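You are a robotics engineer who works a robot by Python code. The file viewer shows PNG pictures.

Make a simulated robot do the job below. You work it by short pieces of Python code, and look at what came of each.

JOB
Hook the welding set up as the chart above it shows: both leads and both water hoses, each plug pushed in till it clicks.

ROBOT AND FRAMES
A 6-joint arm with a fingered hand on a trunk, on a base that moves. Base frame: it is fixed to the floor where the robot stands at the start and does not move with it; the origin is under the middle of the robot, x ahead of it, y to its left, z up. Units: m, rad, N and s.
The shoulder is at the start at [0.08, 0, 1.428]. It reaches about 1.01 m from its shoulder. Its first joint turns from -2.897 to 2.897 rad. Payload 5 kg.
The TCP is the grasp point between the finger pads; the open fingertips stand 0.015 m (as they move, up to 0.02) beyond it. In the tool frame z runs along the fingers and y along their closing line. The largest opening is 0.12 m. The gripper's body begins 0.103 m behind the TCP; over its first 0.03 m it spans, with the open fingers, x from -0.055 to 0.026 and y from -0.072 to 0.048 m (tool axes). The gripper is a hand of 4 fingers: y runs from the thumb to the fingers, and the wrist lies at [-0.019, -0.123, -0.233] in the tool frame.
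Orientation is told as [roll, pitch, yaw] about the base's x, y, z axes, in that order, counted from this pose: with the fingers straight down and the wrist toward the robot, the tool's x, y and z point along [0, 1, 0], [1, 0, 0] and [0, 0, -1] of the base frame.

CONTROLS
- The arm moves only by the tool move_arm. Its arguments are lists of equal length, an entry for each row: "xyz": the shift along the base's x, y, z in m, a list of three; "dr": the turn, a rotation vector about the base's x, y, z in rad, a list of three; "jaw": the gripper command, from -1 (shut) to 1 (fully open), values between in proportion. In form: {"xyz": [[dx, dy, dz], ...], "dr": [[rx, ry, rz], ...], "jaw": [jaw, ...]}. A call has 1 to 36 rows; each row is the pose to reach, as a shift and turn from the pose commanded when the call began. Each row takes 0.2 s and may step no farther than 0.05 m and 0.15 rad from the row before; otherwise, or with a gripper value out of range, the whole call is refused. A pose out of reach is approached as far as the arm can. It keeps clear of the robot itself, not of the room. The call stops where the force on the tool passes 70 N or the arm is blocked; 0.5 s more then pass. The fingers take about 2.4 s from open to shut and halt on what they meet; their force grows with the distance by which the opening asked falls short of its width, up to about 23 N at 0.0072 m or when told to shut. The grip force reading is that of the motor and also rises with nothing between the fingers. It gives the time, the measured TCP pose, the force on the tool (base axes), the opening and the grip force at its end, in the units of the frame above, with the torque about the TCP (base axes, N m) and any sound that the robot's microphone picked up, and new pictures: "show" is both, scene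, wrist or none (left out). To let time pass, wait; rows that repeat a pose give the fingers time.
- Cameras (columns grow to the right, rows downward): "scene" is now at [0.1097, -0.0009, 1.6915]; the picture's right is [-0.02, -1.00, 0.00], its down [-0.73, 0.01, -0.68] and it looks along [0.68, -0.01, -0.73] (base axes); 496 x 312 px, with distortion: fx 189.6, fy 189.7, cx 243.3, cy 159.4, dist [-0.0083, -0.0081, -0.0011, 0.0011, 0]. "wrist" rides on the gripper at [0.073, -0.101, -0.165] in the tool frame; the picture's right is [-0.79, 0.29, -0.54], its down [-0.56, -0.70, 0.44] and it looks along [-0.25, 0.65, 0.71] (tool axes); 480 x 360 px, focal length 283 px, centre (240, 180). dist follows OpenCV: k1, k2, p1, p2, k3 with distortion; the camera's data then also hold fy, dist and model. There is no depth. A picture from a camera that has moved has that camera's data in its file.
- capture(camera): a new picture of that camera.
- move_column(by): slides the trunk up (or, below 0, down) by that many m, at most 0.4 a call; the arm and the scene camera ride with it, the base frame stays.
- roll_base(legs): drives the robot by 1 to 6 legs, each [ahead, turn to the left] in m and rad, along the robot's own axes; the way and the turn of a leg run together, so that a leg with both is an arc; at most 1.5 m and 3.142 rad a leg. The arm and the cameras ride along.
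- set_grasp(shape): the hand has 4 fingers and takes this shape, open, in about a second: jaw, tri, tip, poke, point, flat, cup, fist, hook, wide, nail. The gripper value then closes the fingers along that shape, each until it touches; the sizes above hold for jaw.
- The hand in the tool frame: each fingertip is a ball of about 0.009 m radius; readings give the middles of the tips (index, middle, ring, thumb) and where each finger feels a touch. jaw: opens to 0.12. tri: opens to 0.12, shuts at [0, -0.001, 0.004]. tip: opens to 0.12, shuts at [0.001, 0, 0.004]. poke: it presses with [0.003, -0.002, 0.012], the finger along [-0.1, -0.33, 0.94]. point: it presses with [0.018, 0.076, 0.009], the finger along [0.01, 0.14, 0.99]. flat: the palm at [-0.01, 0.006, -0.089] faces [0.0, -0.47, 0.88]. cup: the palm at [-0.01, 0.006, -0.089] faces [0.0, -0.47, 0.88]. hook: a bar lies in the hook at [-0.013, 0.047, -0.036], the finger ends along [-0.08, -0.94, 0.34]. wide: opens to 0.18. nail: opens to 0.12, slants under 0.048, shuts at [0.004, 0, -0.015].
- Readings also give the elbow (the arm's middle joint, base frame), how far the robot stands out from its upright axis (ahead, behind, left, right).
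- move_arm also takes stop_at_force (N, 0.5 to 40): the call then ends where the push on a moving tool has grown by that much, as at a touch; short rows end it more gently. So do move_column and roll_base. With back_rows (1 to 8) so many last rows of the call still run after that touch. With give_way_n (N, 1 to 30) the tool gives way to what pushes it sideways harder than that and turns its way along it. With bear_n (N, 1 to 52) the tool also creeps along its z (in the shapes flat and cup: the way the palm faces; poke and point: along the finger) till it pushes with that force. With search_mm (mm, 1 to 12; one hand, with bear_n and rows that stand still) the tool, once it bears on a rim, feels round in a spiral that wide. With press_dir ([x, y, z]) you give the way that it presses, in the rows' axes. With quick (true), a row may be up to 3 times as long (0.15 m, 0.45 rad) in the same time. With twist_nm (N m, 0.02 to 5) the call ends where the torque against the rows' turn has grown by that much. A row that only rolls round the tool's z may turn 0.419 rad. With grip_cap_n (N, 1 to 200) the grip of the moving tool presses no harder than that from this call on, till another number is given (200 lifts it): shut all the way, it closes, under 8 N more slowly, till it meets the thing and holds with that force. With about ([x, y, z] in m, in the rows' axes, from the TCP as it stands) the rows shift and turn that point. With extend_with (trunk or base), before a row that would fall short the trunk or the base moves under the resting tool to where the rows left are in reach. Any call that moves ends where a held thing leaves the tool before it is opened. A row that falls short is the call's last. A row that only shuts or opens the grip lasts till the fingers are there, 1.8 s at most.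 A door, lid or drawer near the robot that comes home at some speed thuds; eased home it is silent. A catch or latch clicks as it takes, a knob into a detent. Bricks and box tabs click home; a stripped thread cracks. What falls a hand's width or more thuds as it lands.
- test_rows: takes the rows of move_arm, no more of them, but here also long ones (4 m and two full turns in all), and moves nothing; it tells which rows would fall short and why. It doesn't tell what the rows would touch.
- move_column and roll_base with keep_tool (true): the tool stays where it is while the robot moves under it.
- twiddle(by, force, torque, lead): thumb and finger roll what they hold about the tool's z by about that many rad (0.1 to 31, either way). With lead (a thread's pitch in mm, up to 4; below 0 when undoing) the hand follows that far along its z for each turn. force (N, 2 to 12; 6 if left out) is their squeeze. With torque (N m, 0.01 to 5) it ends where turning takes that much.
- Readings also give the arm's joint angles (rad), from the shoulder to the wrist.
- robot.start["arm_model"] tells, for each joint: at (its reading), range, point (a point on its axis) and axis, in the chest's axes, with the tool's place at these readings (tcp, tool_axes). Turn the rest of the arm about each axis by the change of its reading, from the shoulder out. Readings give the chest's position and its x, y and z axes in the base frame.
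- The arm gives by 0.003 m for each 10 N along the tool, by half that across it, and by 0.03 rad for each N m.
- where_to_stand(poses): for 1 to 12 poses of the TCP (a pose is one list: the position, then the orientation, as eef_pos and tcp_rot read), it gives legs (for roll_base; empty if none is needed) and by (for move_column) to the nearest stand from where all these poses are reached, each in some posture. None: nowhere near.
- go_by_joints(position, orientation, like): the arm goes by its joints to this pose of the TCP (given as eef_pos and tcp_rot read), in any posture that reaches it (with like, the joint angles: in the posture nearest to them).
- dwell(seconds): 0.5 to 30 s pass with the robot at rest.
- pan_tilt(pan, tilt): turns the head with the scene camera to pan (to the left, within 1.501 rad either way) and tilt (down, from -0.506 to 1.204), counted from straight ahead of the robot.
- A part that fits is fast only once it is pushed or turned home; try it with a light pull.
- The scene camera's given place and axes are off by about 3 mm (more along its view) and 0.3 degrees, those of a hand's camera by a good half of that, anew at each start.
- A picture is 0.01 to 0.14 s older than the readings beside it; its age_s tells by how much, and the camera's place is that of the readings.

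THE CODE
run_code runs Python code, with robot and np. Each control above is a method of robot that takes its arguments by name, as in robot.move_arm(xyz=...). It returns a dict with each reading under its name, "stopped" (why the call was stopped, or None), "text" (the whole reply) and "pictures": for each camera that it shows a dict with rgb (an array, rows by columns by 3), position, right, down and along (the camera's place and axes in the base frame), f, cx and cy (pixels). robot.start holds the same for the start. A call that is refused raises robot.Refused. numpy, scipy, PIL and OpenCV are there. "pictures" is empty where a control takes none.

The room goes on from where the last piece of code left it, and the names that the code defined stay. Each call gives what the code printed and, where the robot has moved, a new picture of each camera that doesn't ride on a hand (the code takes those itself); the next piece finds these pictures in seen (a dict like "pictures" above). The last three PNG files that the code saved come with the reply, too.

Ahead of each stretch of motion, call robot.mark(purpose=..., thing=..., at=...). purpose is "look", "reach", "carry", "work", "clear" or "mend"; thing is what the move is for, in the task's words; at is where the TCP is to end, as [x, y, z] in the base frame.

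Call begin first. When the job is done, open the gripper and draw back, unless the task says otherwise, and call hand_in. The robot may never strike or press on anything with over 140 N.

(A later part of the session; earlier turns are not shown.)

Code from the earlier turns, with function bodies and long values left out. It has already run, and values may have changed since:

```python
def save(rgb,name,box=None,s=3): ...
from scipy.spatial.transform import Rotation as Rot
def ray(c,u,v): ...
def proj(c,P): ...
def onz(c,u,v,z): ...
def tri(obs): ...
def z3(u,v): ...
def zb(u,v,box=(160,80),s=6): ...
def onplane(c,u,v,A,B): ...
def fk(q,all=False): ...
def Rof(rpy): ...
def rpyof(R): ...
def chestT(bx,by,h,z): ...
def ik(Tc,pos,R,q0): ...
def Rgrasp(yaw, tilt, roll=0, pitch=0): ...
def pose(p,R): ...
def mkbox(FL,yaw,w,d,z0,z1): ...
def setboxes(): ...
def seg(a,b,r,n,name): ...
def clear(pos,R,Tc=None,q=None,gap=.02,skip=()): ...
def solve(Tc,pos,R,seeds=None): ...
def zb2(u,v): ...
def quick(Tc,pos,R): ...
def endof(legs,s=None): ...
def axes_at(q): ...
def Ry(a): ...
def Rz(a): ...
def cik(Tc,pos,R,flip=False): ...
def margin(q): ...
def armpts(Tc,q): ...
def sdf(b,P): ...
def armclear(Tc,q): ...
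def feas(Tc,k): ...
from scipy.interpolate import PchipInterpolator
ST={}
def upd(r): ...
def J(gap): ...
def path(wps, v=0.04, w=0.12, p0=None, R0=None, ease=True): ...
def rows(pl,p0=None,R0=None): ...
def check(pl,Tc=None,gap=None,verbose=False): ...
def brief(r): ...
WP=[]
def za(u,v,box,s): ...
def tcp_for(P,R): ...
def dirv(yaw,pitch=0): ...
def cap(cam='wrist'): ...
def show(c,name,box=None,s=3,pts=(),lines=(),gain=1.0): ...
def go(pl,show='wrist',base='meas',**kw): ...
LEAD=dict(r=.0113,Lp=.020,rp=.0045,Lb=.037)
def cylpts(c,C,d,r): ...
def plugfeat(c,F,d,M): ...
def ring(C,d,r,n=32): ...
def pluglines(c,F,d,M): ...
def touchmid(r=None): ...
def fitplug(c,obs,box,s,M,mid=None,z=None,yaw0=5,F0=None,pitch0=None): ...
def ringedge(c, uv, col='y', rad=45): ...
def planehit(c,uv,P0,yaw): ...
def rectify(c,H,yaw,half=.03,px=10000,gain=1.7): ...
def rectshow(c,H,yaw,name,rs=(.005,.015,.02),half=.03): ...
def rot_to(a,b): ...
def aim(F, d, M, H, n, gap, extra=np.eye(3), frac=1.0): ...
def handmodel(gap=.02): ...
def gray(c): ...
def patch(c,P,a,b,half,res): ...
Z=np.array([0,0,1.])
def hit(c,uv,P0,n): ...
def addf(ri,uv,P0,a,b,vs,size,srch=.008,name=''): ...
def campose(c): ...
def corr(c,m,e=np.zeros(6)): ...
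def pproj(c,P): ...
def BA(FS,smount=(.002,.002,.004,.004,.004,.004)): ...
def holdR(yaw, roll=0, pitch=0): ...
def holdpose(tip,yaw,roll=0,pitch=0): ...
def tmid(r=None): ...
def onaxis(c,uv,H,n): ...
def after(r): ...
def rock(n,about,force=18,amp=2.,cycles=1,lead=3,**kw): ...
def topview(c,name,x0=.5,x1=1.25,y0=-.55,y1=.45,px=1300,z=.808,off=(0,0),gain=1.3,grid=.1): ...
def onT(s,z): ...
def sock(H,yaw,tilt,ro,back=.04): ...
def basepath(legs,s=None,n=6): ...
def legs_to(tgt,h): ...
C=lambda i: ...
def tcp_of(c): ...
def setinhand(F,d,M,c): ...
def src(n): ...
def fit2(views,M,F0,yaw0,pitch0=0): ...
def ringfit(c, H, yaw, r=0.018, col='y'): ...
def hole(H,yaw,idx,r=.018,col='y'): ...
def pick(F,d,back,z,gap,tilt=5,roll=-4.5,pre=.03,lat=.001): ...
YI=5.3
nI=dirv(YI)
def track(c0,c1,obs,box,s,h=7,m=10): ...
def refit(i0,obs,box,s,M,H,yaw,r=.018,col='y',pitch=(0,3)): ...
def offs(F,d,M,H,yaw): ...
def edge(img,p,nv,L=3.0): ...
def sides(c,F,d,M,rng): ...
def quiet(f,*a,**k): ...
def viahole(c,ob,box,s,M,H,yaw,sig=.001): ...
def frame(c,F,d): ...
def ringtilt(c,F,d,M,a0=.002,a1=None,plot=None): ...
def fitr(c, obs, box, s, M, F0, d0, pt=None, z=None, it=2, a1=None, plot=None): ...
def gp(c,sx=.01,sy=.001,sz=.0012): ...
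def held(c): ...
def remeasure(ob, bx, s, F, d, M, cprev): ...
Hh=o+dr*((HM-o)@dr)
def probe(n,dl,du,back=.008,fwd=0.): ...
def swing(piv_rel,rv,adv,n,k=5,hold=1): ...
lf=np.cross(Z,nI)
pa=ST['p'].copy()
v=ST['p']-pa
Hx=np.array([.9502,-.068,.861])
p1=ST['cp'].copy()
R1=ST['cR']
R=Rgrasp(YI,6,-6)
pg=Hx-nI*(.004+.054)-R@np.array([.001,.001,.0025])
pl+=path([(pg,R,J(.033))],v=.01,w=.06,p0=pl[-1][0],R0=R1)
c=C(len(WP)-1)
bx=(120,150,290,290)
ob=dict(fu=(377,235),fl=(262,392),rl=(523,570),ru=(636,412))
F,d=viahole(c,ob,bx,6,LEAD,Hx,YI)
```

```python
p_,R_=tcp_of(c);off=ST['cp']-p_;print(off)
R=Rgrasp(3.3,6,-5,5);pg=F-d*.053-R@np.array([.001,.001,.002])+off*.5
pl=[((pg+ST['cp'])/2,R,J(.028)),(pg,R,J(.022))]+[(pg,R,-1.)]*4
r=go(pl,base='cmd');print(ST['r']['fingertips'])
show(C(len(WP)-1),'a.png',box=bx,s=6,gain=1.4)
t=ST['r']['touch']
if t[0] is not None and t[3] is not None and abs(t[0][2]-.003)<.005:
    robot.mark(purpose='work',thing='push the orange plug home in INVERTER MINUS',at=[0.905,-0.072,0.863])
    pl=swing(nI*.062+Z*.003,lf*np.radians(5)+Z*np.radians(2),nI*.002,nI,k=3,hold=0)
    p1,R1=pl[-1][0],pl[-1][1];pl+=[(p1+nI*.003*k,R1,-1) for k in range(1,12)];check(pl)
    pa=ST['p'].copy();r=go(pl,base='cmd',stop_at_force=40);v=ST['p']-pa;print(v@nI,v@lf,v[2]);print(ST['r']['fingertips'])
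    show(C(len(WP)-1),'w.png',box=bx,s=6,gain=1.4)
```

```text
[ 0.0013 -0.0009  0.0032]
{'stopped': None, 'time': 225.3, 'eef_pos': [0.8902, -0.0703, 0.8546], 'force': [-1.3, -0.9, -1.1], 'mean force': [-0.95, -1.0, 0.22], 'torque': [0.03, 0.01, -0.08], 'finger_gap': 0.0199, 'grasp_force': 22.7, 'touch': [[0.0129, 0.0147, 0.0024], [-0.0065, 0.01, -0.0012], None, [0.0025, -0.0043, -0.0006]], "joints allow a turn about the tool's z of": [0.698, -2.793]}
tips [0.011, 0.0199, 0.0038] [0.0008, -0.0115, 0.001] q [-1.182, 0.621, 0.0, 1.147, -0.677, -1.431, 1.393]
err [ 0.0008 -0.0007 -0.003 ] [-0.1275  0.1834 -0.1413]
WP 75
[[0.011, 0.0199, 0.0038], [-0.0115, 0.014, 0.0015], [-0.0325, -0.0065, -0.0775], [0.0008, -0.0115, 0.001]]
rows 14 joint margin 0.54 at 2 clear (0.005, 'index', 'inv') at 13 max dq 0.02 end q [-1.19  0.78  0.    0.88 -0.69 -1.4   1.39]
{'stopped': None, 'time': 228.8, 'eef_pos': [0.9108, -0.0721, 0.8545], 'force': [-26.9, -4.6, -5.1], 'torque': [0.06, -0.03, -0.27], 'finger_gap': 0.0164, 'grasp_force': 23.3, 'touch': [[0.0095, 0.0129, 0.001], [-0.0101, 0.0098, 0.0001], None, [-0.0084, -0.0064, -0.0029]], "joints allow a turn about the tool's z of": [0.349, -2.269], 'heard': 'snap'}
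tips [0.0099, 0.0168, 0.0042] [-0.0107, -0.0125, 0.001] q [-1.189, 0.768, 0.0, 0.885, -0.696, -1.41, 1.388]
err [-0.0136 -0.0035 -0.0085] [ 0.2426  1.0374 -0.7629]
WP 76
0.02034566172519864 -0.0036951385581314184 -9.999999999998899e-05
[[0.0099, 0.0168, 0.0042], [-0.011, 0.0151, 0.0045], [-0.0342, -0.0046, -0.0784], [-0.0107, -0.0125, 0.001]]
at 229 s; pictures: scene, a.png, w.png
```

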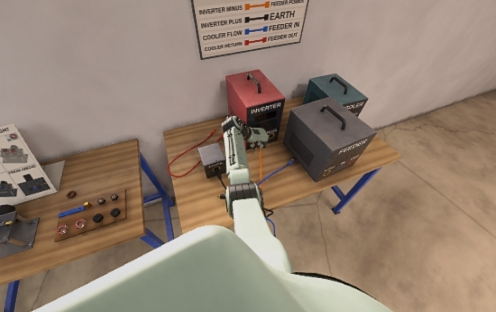

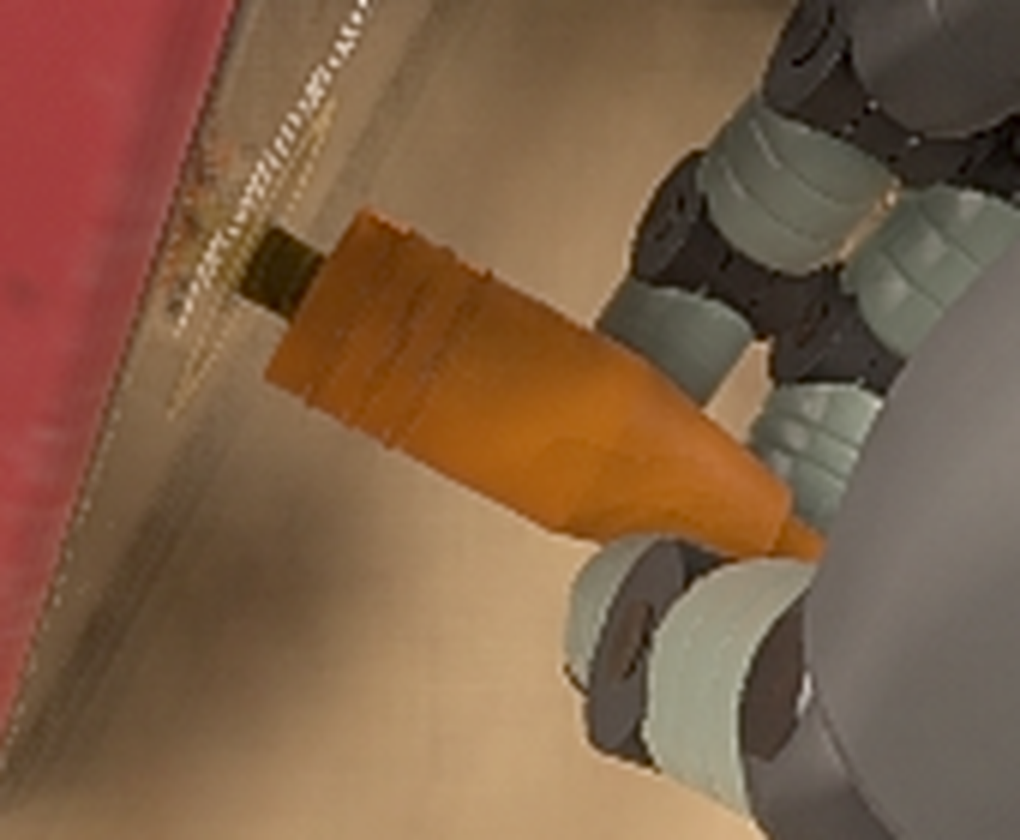

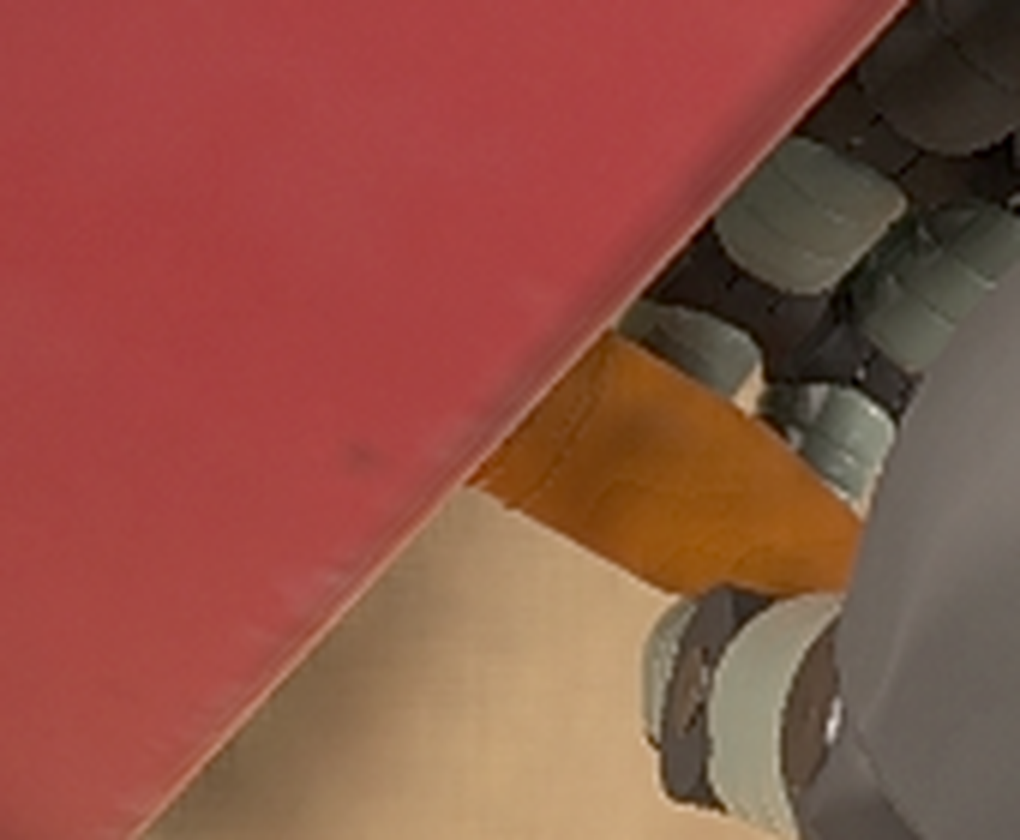

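```python
p1=ST['cp'].copy();R1=ST['cR'];pa=ST['p'].copy()
pl=[(p1-nI*x-Z*.004*min(1,x/.015),R1,-1) for x in (.007,.014,.019,.023,.025,.025,.025)]
r=go(pl,base='cmd');print((ST['p']-pa)@nI,'pull',np.array(r.get('mean force',r['force']))@nI)
show(C(len(WP)-1),'w.png',box=bx,s=6,gain=1.4)
```

```text
{'stopped': None, 'time': 231.0, 'eef_pos': [0.9028, -0.0716, 0.854], 'force': [8.5, -1.6, -5.5], 'mean force': [6.78, -1.11, -6.02], 'torque': [-0.01, -0.02, -0.12], 'finger_gap': 0.0112, 'grasp_force': 22.8, 'touch': [[0.0128, 0.0147, 0.0017], [-0.0089, 0.0076, -0.002], None, [-0.0015, -0.0037, -0.0032]], "joints allow a turn about the tool's z of": [0.524, -2.443]}
tips [0.0121, 0.0175, 0.0046] [-0.0038, -0.009, 0.0006] q [-1.185, 0.702, 0.0, 1.012, -0.684, -1.431, 1.347]
err [ 0.0033 -0.0007 -0.005 ] [ 0.0769  0.2787 -0.012 ]
WP 77
-0.007919612291753383 pull 6.648482101625784
at 231 s; pictures: scene, w.png
```

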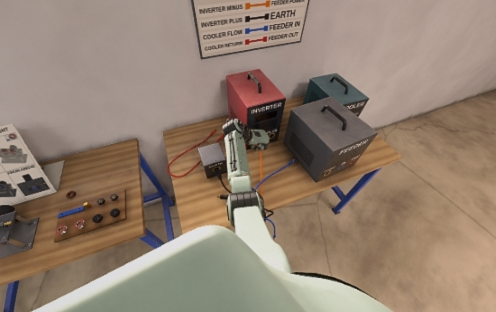

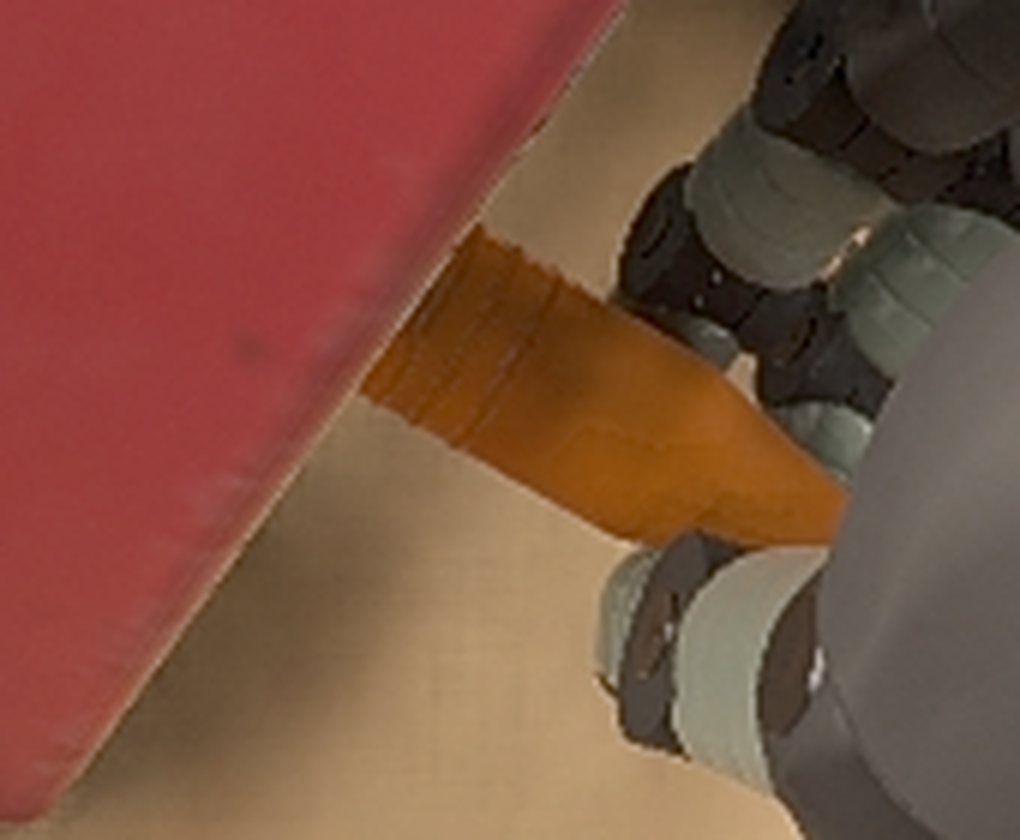

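```python
robot.mark(purpose='clear',thing='orange plug in INVERTER MINUS',at=[0.78,-0.13,0.95])
p1=ST['cp'].copy();R1=ST['cR'];p1=p1+nI*.003
pl=[(p1,R1,J(.02)),(p1,R1,J(.03)),(p1,R1,J(.038)),(p1+Z*.004,R1,J(.038))];ST['jaw']=J(.038)
pl+=path([(p1+Z*.04-nI*.01,R1,J(.038)),((0.78,-0.13,0.95),Rgrasp(0,8,0),J(.034))],v=.035,p0=pl[-1][0],R0=R1);check(pl)
r=go(pl,base='cmd')
c=C(len(WP)-1);show(c,'w.png',s=2.5,gain=1.3)
r=robot.capture(camera='scene'); S9=r['pictures']['scene']
show(S9,'b.png',box=(200,125,335,265),s=7,gain=1.3)
```

```text
rows 11 joint margin 0.23 at 10 clear (0.027, 'index', 'inv') at 0 max dq 0.12 end q [-1.01  0.52  0.    1.66 -0.58 -1.78  1.05]
{'stopped': None, 'time': 234.5, 'eef_pos': [0.7803, -0.1302, 0.949], 'force': [0.1, -0.8, 0.3], 'torque': [0.02, 0.05, -0.05], 'finger_gap': 0.0359, 'grasp_force': 0.1, "joints allow a turn about the tool's z of": [0.524, -2.967]}
tips [0.011, 0.026, 0.0049] [0.0, -0.0274, 0.0033] q [-1.012, 0.525, 0.0, 1.648, -0.571, -1.773, 1.045]
err [ 0.0003 -0.0002 -0.001 ] [0.0572 0.0361 0.3321]
WP 78
at 234 s; pictures: scene, w.png, b.png
```

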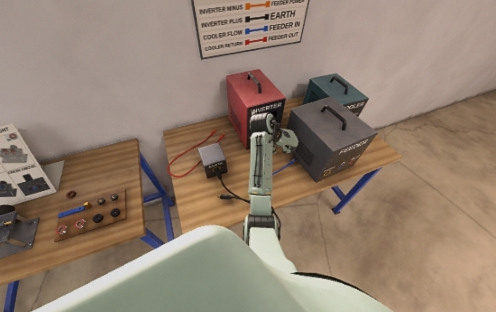

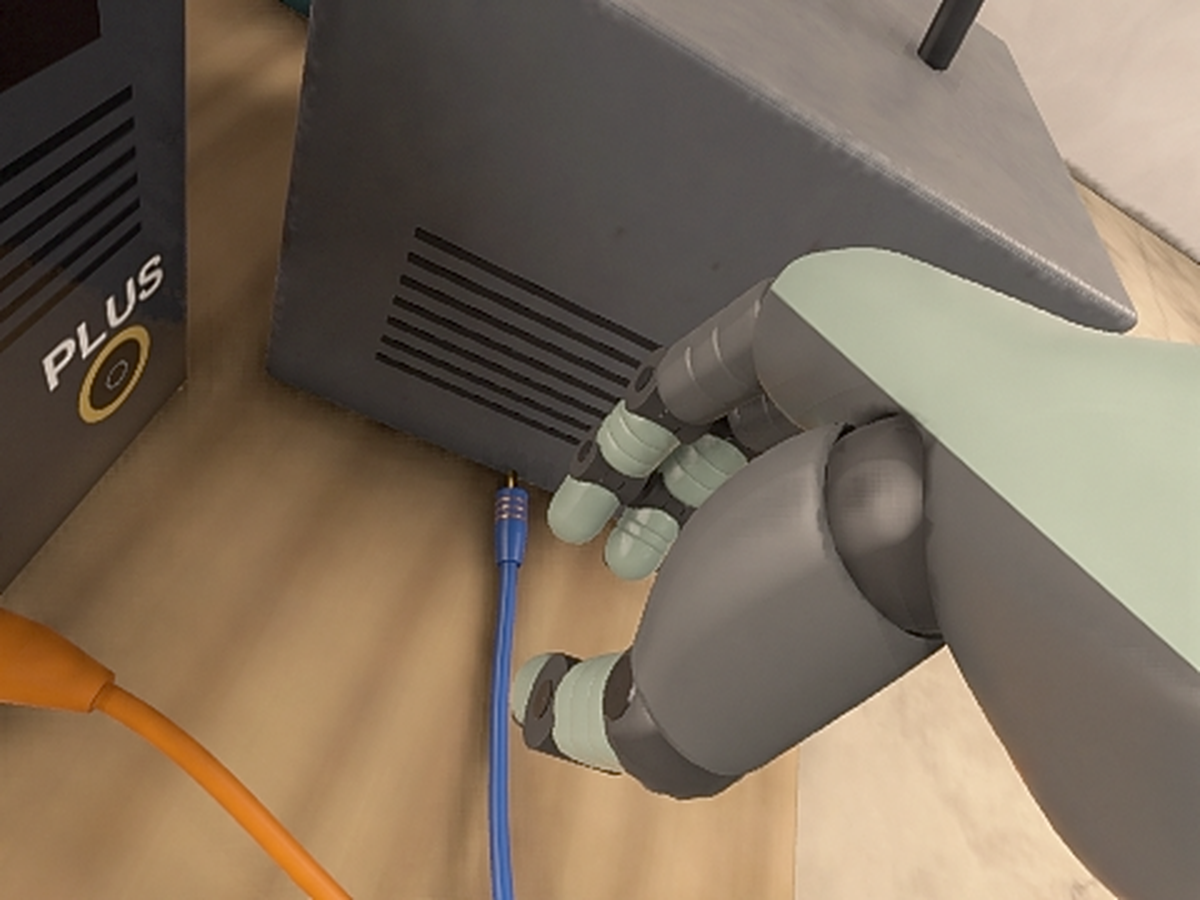

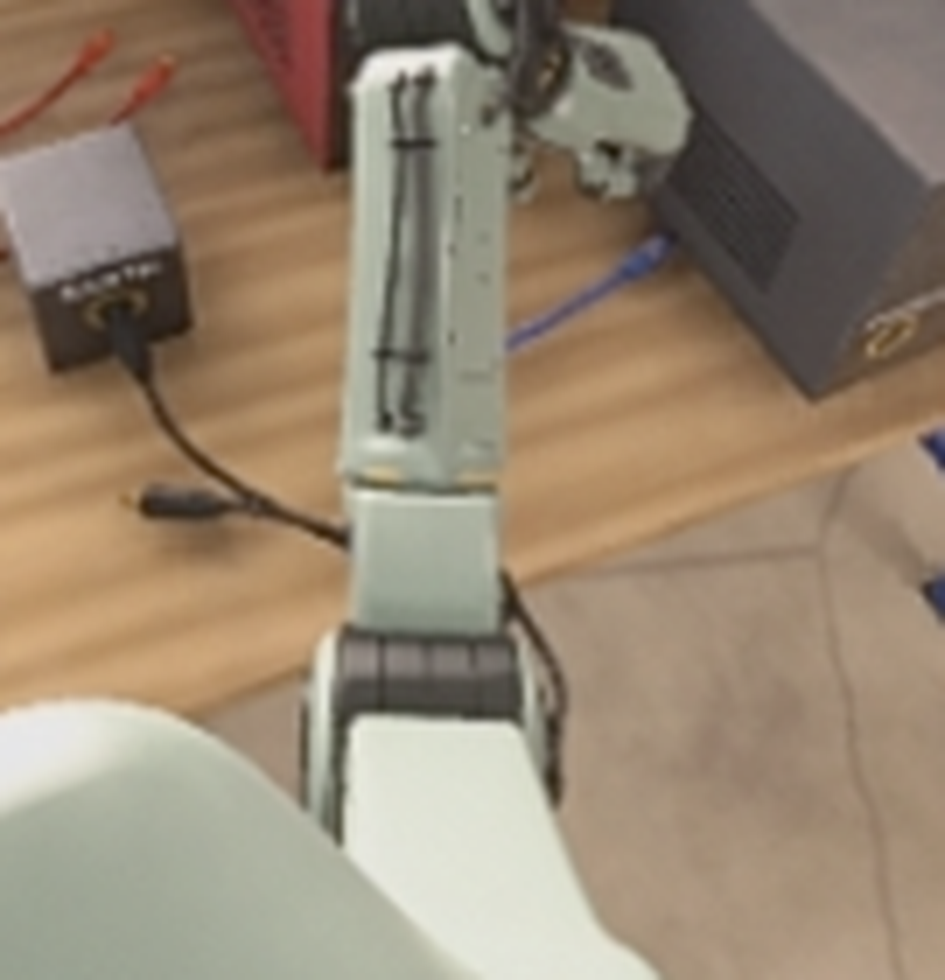

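```python
robot.mark(purpose='reach',thing='blue hose plug hanging at the table edge',at=[0.50,-0.12,0.62])
pl=path([((0.64,-0.17,0.93),Rgrasp(-15,8,20),J(.034)),((0.52,-0.22,0.87),Rgrasp(-40,8,50),J(.034)),((0.47,-0.22,0.80),Rgrasp(-60,5,75,-10),J(.034))],v=.042,w=.135);check(pl,verbose=True)
```

```text
[ 0.7626 -0.1347  0.9478] [-0.98  0.51  0.    1.69 -0.54 -1.81  1.05] [(0.066, 'middle', 'feed'), (0.113, 'cam', 'inv')]
[ 0.7265 -0.1442  0.9444] [-0.91  0.47  0.    1.77 -0.47 -1.89  1.05] [(0.062, 'middle', 'feed'), (0.148, 'cam', 'inv')]
[ 0.6872 -0.1551  0.9392] [-0.82  0.44  0.    1.84 -0.39 -1.96  1.06] [(0.057, 'middle', 'feed'), (0.15, 'knuck', 'table')]
[ 0.6528 -0.1657  0.9329] [-0.73  0.42  0.    1.87 -0.3  -2.03  1.09] [(0.046, 'palm', 'feed'), (0.138, 'knuck', 'table')]
[ 0.6235 -0.1763  0.9255] [-0.64  0.4   0.    1.9  -0.2  -2.07  1.13] [(0.048, 'palm', 'feed'), (0.126, 'knuck', 'table')]
[ 0.5965 -0.1887  0.916 ] [-0.54  0.37  0.    1.9  -0.09 -2.09  1.18] [(0.067, 'index', 'feed'), (0.119, 'knuck', 'table')]
[ 0.5719 -0.201   0.9047] [-0.44  0.35  0.    1.89  0.02 -2.09  1.23] [(0.077, 'cam', 'feed'), (0.115, 'knuck', 'table')]
[ 0.5499 -0.2116  0.8922] [-0.35  0.34  0.    1.85  0.12 -2.09  1.28] [(0.076, 'cam', 'feed'), (0.116, 'knuck', 'table')]
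[ 0.531  -0.2185  0.8791] [-0.26  0.32  0.    1.82  0.22 -2.08  1.34] [(0.094, 'cam', 'feed'), (0.122, 'knuck', 'table')]
[ 0.5155 -0.22    0.8659] [-0.19  0.3   0.    1.78  0.31 -2.07  1.39] [(0.121, 'cam', 'feed'), (0.129, 'knuck', 'table')]
[ 0.5017 -0.22    0.8518] [-0.13  0.29  0.    1.72  0.4  -2.06  1.44] [(0.139, 'knuck', 'table'), (0.141, 'thumb', 'feed')]
[ 0.4894 -0.22    0.8368] [-0.06  0.28  0.    1.66  0.48 -2.04  1.48] [(0.149, 'knuck', 'table'), (0.151, 'thumb', 'feed')]
[ 0.4792 -0.22    0.8209] [-0.01  0.27  0.    1.58  0.56 -2.02  1.51] [(0.159, 'thumb', 'feed'), (0.16, 'knuck', 'table')]
[ 0.4724 -0.22    0.8068] [ 0.04  0.26  0.    1.51  0.62 -1.99  1.54] [(0.165, 'thumb', 'feed'), (0.167, 'knuck', 'table')]
[ 0.47 -0.22  0.8 ] [ 0.05  0.26  0.    1.47  0.65 -1.98  1.55] [(0.167, 'thumb', 'feed'), (0.17, 'knuck', 'table')]
rows 15 joint margin -0.09 at 6 clear (0.046, 'palm', 'feed') at 3 max dq 0.11 end q [ 0.05  0.26  0.    1.47  0.65 -1.98  1.55]
at 234 s; pictures: none, as the robot has not moved
```

```python
def Rdz(d,zdir,tilt=0):
    # plug direction d (tool x, before the tilt), fingers pointing as near to zdir as may be
    d=np.array(d,float);d/=np.linalg.norm(d);z=np.array(zdir,float);z=z-(z@d)*d;z/=np.linalg.norm(z)
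    R=np.stack([d,np.cross(z,d),z],1);return R@Rot.from_euler('y',tilt,degrees=True).as_matrix()
print(np.round(Rdz(dirv(20),-Z,7)-Rgrasp(20,7,0),6).max())
p=np.array([.54,-.057,.56])
for s in (-.25,-.15,-.05):
  for z in (1.0,1.1,1.2,1.35):
    T=onT(s,z);print(s,z,[ (az,round(margin(cik(T,p,Rdz(-Z,dirv(az),8))),2)) for az in (-120,-90,-60,-30,0,30,60,90)])
```

```text
0.0
-0.25 1.0 [(-120, 0.44), (-90, 0.44), (-60, 0.29), (-30, 0.09), (0, 0.03), (30, -0.35), (60, -0.66), (90, -0.73)]
-0.25 1.1 [(-120, 0.47), (-90, 0.73), (-60, 0.24), (-30, -0.08), (0, -0.05), (30, -0.28), (60, -9), (90, -9)]
-0.25 1.2 [(-120, 0.5), (-90, 0.84), (-60, 0.41), (-30, 0.22), (0, 0.14), (30, -9), (60, -9), (90, -9)]
-0.25 1.35 [(-120, -9), (-90, -9), (-60, 0.08), (-30, -9), (0, -9), (30, -9), (60, -9), (90, -9)]
-0.15 1.0 [(-120, 0.14), (-90, 0.45), (-60, 0.32), (-30, -0.04), (0, 0.06), (30, -0.3), (60, -0.61), (90, -0.89)]
-0.15 1.1 [(-120, 0.17), (-90, 0.58), (-60, 0.47), (-30, 0.03), (0, -0.03), (30, -0.26), (60, -0.52), (90, -0.58)]
-0.15 1.2 [(-120, 0.23), (-90, 0.6), (-60, 0.6), (-30, 0.3), (0, 0.16), (30, -0.13), (60, -9), (90, -9)]
-0.15 1.35 [(-120, -9), (-90, -9), (-60, 0.31), (-30, 0.33), (0, -9), (30, -9), (60, -9), (90, -9)]
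-0.05 1.0 [(-120, -0.13), (-90, 0.16), (-60, 0.35), (-30, -0.05), (0, -0.04), (30, -0.22), (60, -0.51), (90, -0.78)]
-0.05 1.1 [(-120, -0.09), (-90, 0.2), (-60, 0.42), (-30, 0.23), (0, 0.05), (30, -0.19), (60, -0.46), (90, -0.66)]
-0.05 1.2 [(-120, 0.01), (-90, 0.25), (-60, 0.42), (-30, 0.5), (0, 0.21), (30, -0.09), (60, -0.28), (90, -9)]
-0.05 1.35 [(-120, -9), (-90, -9), (-60, 0.34), (-30, 0.54), (0, -9), (30, -9), (60, -9), (90, -9)]
at 234 s; pictures: none, as the robot has not moved
```

```python
pl=path([((0.66,-0.165,0.93),Rgrasp(3,8,3),J(.034)),((0.55,-0.23,0.90),Rgrasp(0,8,10),J(.034))],v=.042,w=.135);check(pl)
r=go(pl)
c=C(len(WP)-1);show(c,'w.png',s=2.5,gain=1.3)
r=robot.capture(camera='scene'); S9=r['pictures']['scene']
show(S9,'b.png',box=(205,140,325,262),s=8,gain=1.3)
topview(S9,'t.png',x0=0.42,x1=1.02,y0=-0.45,y1=0.3,px=1300)
```

```text
rows 8 joint margin 0.19 at 5 clear (0.044, 'index', 'feed') at 4 max dq 0.10 end q [-0.5   0.24  0.    2.01 -0.23 -1.8   0.68]
{'stopped': None, 'time': 236.6, 'eef_pos': [0.5491, -0.2292, 0.8996], 'force': [-0.3, -1.2, -0.1], 'torque': [0.01, 0.0, -0.02], 'finger_gap': 0.0359, 'grasp_force': 0.1, "joints allow a turn about the tool's z of": [0.349, -2.094]}
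tips [0.011, 0.026, 0.0049] [0.0, -0.0274, 0.0033] q [-0.494, 0.239, 0.0, 2.011, -0.22, -1.808, 0.675]
err [-0.0009  0.0008 -0.0004] [ 0.3706 -0.0206  0.1564]
WP 79
at 237 s; pictures: scene, w.png, b.png, t.png
```

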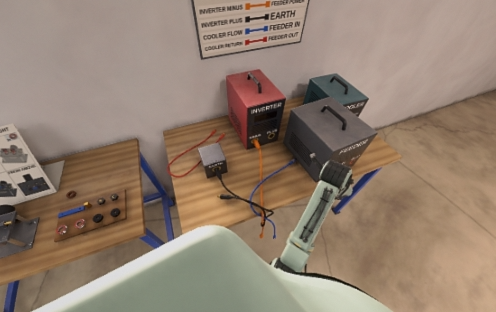

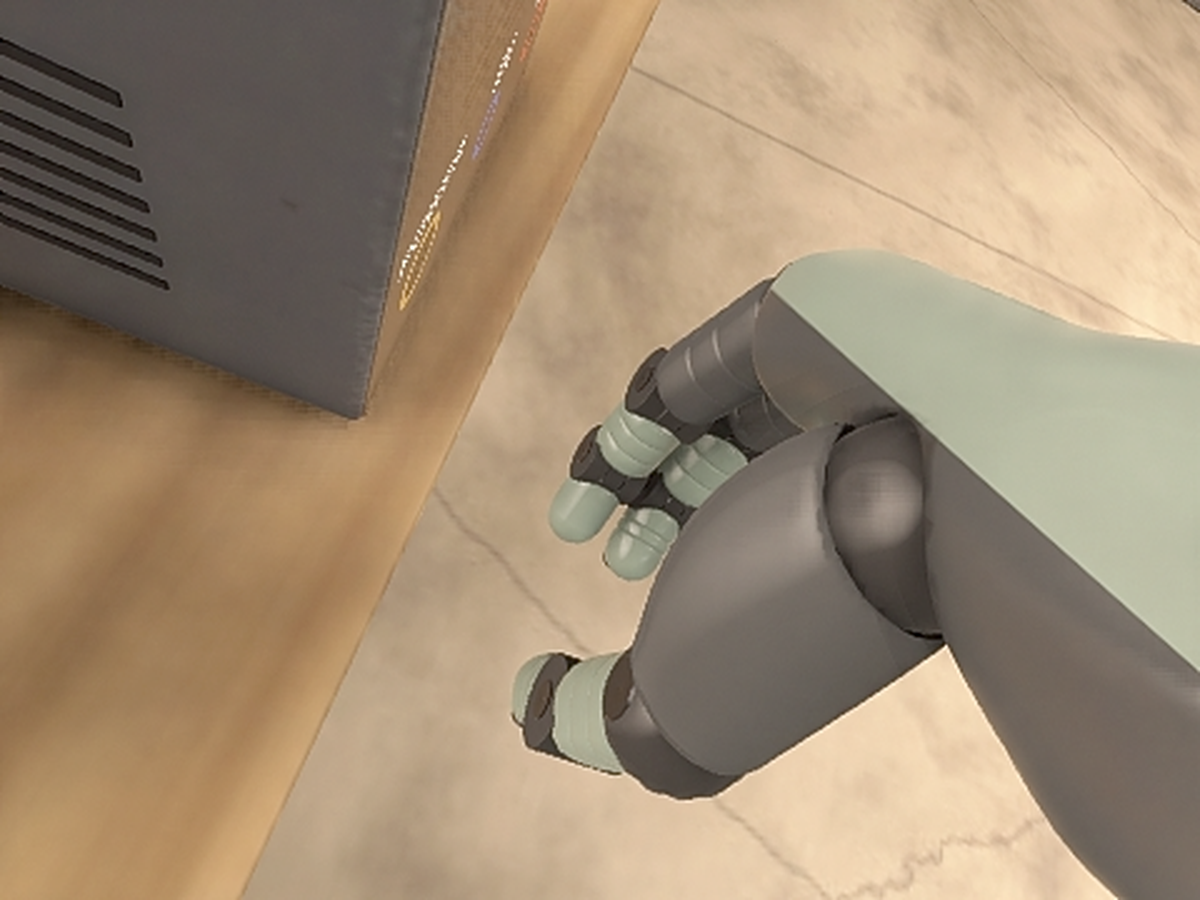

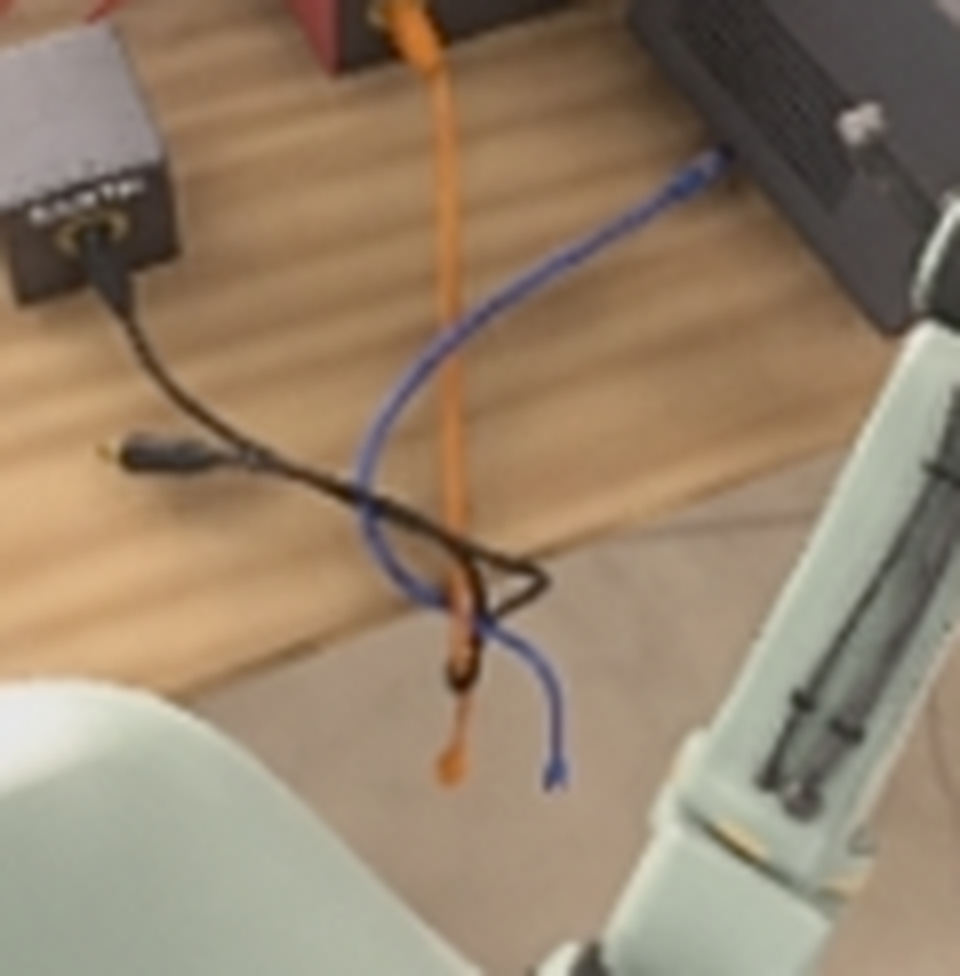

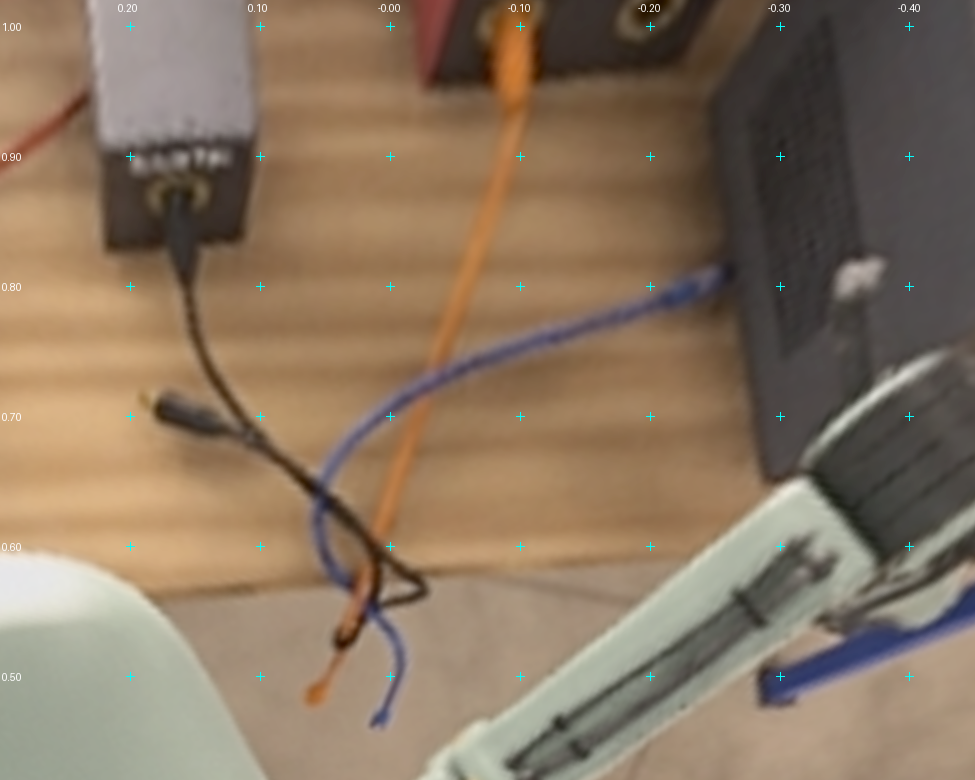

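```python
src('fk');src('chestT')
sb=(205,140,325,262)
for z in (.5,.55,.6): print('bl2',onz(S9,*za(555,772,sb,8),z),'or2',onz(S9,*za(450,762,sb,8),z-.1))
def jpath(Tc,qs,jaw,v=.04,w=.125):
    qs=np.array(qs);s=np.r_[0,np.cumsum(np.abs(np.diff(qs,axis=0)).max(1))];f=PchipInterpolator(s,qs)
    t=np.linspace(0,s[-1],400);P=[];Rs=[]
    for q in f(t):
        T=Tc@fk(q);P.append(T[:3,3]);Rs.append(T[:3,:3])
    P=np.array(P);Rr=Rot.from_matrix(np.array(Rs))
    u=np.r_[0,np.cumsum(np.maximum(np.linalg.norm(np.diff(P,axis=0),axis=1)/v,(Rr[1:]*Rr[:-1].inv()).magnitude()/w))]
    n=int(np.ceil(u[-1]+1.5));wt=np.ones(n);wt[0]=wt[-1]=.4;wt[1]=wt[-2]=.85
    ix=np.minimum(np.searchsorted(u,np.cumsum(wt)/wt.sum()*u[-1]-1e-9),399)
    return [(P[i],Rs[i],jaw) for i in ix]
T2=ST['Tc'].copy();T2[2,3]-=.13
p0=ST['p']-Z*.13;q0=cik(T2,p0,ST['R']);print(clear(p0,ST['R'],T2,q0,gap=.034))
T_=T2@fk(q0);print(T_[:3,3]-p0)
Rp=Rdz(-Z,dirv(-35),15);pp=np.array([.548,-.062,.565])-dirv(-35)*.075+Z*.02
q1=cik(T2,pp,Rp);print(q0.round(2),q1.round(2),margin(q1))
pl=jpath(T2,[q0,q1],J(.034));check(pl,T2,verbose=True)
```

```text
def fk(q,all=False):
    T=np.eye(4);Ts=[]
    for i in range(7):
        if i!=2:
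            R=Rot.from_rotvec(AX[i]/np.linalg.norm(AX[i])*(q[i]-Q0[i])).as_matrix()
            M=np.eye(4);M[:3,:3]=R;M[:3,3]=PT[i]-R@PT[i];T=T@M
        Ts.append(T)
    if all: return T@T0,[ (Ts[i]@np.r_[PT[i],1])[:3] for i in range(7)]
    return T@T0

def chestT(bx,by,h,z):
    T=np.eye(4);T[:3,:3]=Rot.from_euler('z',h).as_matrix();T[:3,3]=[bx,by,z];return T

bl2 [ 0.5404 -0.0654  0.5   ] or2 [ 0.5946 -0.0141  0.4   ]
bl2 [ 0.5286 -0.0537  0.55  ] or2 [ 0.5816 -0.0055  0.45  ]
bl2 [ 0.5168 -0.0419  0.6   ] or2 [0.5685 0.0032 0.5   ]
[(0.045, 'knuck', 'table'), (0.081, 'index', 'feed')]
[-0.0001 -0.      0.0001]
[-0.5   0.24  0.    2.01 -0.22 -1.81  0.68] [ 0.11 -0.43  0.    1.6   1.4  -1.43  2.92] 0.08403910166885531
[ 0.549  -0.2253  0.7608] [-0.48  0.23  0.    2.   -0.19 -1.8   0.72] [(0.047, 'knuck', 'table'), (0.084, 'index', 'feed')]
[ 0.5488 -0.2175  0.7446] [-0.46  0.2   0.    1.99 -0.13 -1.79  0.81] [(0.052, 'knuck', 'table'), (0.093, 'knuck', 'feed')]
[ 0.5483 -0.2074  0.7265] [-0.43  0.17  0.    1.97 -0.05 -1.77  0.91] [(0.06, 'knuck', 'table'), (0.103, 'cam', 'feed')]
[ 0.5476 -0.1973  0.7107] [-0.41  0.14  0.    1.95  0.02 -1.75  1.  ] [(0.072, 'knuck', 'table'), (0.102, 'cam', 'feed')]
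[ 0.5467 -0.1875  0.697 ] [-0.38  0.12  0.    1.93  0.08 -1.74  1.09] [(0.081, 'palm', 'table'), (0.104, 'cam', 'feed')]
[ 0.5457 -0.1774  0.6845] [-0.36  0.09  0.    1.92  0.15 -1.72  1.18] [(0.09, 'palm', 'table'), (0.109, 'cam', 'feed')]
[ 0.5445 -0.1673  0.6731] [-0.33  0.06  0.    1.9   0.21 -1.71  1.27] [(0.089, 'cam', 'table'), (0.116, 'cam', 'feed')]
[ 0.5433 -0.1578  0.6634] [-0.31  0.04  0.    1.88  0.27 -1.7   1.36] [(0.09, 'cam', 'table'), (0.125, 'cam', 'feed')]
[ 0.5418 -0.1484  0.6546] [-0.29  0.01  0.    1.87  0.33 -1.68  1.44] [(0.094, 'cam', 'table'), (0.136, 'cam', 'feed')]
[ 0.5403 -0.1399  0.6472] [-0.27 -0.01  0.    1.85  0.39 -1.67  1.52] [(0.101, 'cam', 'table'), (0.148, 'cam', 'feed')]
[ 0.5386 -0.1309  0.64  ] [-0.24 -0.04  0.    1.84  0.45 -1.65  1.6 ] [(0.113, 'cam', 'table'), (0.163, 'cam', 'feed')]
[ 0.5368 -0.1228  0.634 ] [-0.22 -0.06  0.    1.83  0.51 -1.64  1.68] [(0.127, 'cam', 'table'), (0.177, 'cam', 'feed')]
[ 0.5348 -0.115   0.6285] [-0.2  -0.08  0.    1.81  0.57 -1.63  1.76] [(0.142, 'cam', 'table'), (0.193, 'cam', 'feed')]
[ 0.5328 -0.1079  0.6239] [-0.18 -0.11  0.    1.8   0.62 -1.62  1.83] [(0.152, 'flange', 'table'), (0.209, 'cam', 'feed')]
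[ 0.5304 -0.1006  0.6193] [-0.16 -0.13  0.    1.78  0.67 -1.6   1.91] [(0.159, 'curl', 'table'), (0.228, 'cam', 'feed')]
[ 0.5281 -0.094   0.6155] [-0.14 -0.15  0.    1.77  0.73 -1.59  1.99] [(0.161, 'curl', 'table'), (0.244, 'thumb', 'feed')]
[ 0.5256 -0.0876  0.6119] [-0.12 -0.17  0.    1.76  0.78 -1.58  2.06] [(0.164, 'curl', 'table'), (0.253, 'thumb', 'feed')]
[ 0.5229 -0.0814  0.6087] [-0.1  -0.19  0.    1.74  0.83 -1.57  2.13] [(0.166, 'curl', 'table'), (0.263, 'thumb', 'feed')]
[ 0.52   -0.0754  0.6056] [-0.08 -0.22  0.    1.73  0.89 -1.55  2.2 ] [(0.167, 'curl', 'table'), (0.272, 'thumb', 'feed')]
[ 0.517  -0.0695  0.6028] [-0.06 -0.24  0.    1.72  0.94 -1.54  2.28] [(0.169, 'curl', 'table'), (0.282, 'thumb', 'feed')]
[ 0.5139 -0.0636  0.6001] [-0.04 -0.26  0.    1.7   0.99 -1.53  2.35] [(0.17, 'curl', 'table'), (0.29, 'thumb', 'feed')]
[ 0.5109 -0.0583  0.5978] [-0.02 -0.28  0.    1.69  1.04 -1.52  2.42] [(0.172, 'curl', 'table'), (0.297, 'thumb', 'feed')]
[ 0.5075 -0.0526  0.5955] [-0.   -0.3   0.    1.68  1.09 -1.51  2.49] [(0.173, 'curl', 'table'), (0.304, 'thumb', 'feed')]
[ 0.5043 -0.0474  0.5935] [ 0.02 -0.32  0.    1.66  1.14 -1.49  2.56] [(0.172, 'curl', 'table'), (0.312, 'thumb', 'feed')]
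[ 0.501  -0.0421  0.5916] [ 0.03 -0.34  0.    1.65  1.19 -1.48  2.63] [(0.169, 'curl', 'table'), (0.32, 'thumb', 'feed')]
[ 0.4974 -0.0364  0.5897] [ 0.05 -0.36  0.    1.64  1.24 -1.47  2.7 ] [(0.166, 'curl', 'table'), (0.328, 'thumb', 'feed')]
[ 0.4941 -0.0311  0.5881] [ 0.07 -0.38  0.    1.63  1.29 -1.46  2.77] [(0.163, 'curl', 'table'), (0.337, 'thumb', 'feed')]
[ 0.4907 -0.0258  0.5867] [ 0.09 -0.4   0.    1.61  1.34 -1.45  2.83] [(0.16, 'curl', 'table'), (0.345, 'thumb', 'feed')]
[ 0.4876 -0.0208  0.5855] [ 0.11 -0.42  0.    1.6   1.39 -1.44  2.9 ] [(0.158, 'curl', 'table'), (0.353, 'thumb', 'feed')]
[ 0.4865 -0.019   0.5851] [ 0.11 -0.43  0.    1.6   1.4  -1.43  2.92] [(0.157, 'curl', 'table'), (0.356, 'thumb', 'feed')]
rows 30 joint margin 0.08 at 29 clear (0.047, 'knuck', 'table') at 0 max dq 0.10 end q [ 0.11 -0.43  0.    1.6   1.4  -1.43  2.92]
at 237 s; pictures: none, as the robot has not moved
```

```python
Rp=Rdz(-Z,dirv(-42),14);pp=np.array([.535,-.06,.545])-dirv(-42)*.085+Z*.03
q1=cik(T2,pp,Rp)
Tm=T2@fk(q0+(q1-q0)*.45);qm=cik(T2,np.array([.465,-.15,.66]),Tm[:3,:3])
pl=jpath(T2,[q0,qm,q1],J(.034),w=.135);check(pl,T2);print(q1.round(2))
B=np.array([[.535,-.06,.52],[.535,-.06,.6],[.54,-.05,.68],[.55,-.02,.75],[.58,-.005,.45],[.56,0,.6]])
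def near(pl,B,gap=.034):
    P,r_,n=handmodel(gap);return min((float((np.linalg.norm((P@R.T+p)[:,None]-B[None],axis=2)-r_[:,None]).min()),i) for i,(p,R,j) in enumerate(pl))
print('to hanging cables',near(pl,B),'wrist',pp+Rp@np.array([-.019,-.123,-.233]))
r=robot.move_column(by=-0.13);upd(r);brief(r)
pl=jpath(ST['Tc'],[cik(ST['Tc'],ST['p'],ST['R']),qm,q1],J(.034),w=.135);check(pl)
t=robot.test_rows(**rows(pl,ST['p'],ST['R']));print(t['text'])
```

```text
rows 29 joint margin 0.18 at 28 clear (0.055, 'knuck', 'table') at 0 max dq 0.09 end q [ 0.16 -0.51  0.    1.59  1.46 -1.36  2.82]
[ 0.16 -0.51  0.    1.59  1.46 -1.36  2.82]
to hanging cables (0.0330155956676835, 20) wrist [0.2249 0.0537 0.6498]
{'stopped': None, 'time': 238.7, 'eef_pos': [0.5507, -0.2301, 0.7691], 'force': [-0.3, -0.3, -1.4], 'torque': [0.0, 0.01, -0.03], 'finger_gap': 0.0359, 'grasp_force': 0.0}
tips [0.011, 0.026, 0.0049] [0.0, -0.0274, 0.0033] q [-0.496, 0.239, 0.0, 2.009, -0.223, -1.806, 0.677]
rows 29 joint margin 0.18 at 28 clear (0.052, 'knuck', 'table') at 0 max dq 0.09 end q [ 0.16 -0.51  0.    1.59  1.46 -1.36  2.82]
would fall short: row 21, 22, 23, 24, 25, 26, 27, 28, 29 (row 21: the arm would meet the robot's body; short by 0.008 m and 0.14 rad; the last pose is in reach with the trunk moved by 0.15 m; with extend_with the robot looks for a place from which the rows are in reach)
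fingertips at the last pose, as now bent (base frame): [[0.49, 0.015, 0.564], [0.493, 0.012, 0.585], [0.424, 0.028, 0.623], [0.455, -0.025, 0.575]]
at 239 s; pictures: scene
```

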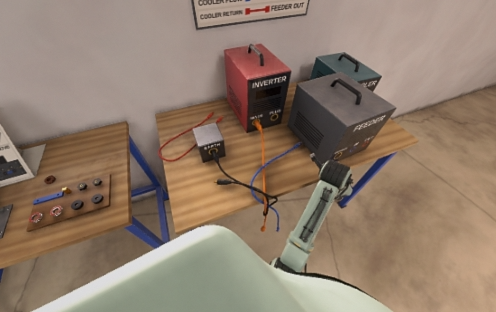

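```python
r=robot.capture(camera='scene'); S11=r['pictures']['scene']
sb2=(225,160,315,250);show(S11,'b.png',box=sb2,s=11,gain=1.3)
def test(p,R):
    t=robot.test_rows(**rows([(np.array(p),R,0.)],ST['p'],ST['R']));return t['text'].split('\n')[0][:150]
G=np.array([.535,-.06,.555])
for pit in (-65,-80):
  for az in (-35,-20,-5):
    for tl in (12,):
        R=Rdz(dirv(-90,pit),dirv(az),tl);pp=G-R[:,2]*.06
        print(pit,az,round(margin(cik(ST['Tc'],pp,R)),2),round(margin(cik(ST['Tc'],G,R)),2),test(pp,R))
```

```text
-65 -35 0.6 0.68 would fall short: row 1 (row 1: the arm would meet the robot's body; short by 0.033 m and 0.332 rad; the last pose is in reach with the trunk moved by
-65 -20 0.39 0.57 would fall short: row 1 (row 1: joint 5 at its end (1 is at the shoulder); short by 0.21 m and 2.112 rad; another posture of the arm reaches the last 
-65 -5 0.22 0.4 would fall short: row 1 (row 1: joint 5 at its end (1 is at the shoulder); short by 0.222 m and 2.199 rad; another posture of the arm reaches the last
-80 -35 0.42 0.39 would fall short: row 1 (row 1: the arm would meet the robot's body; short by 0.196 m and 1.92 rad; the last pose is in reach with the trunk moved by 
-80 -20 0.32 0.35 would fall short: row 1 (row 1: the arm would meet the robot's body; short by 0.2 m and 2.164 rad; another posture of the arm reaches the last pose; w
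-80 -5 0.13 0.29 would fall short: row 1 (row 1: joint 5 at its end (1 is at the shoulder); short by 0.235 m and 2.513 rad; another posture of the arm reaches the last
at 239 s; pictures: scene, b.png
```

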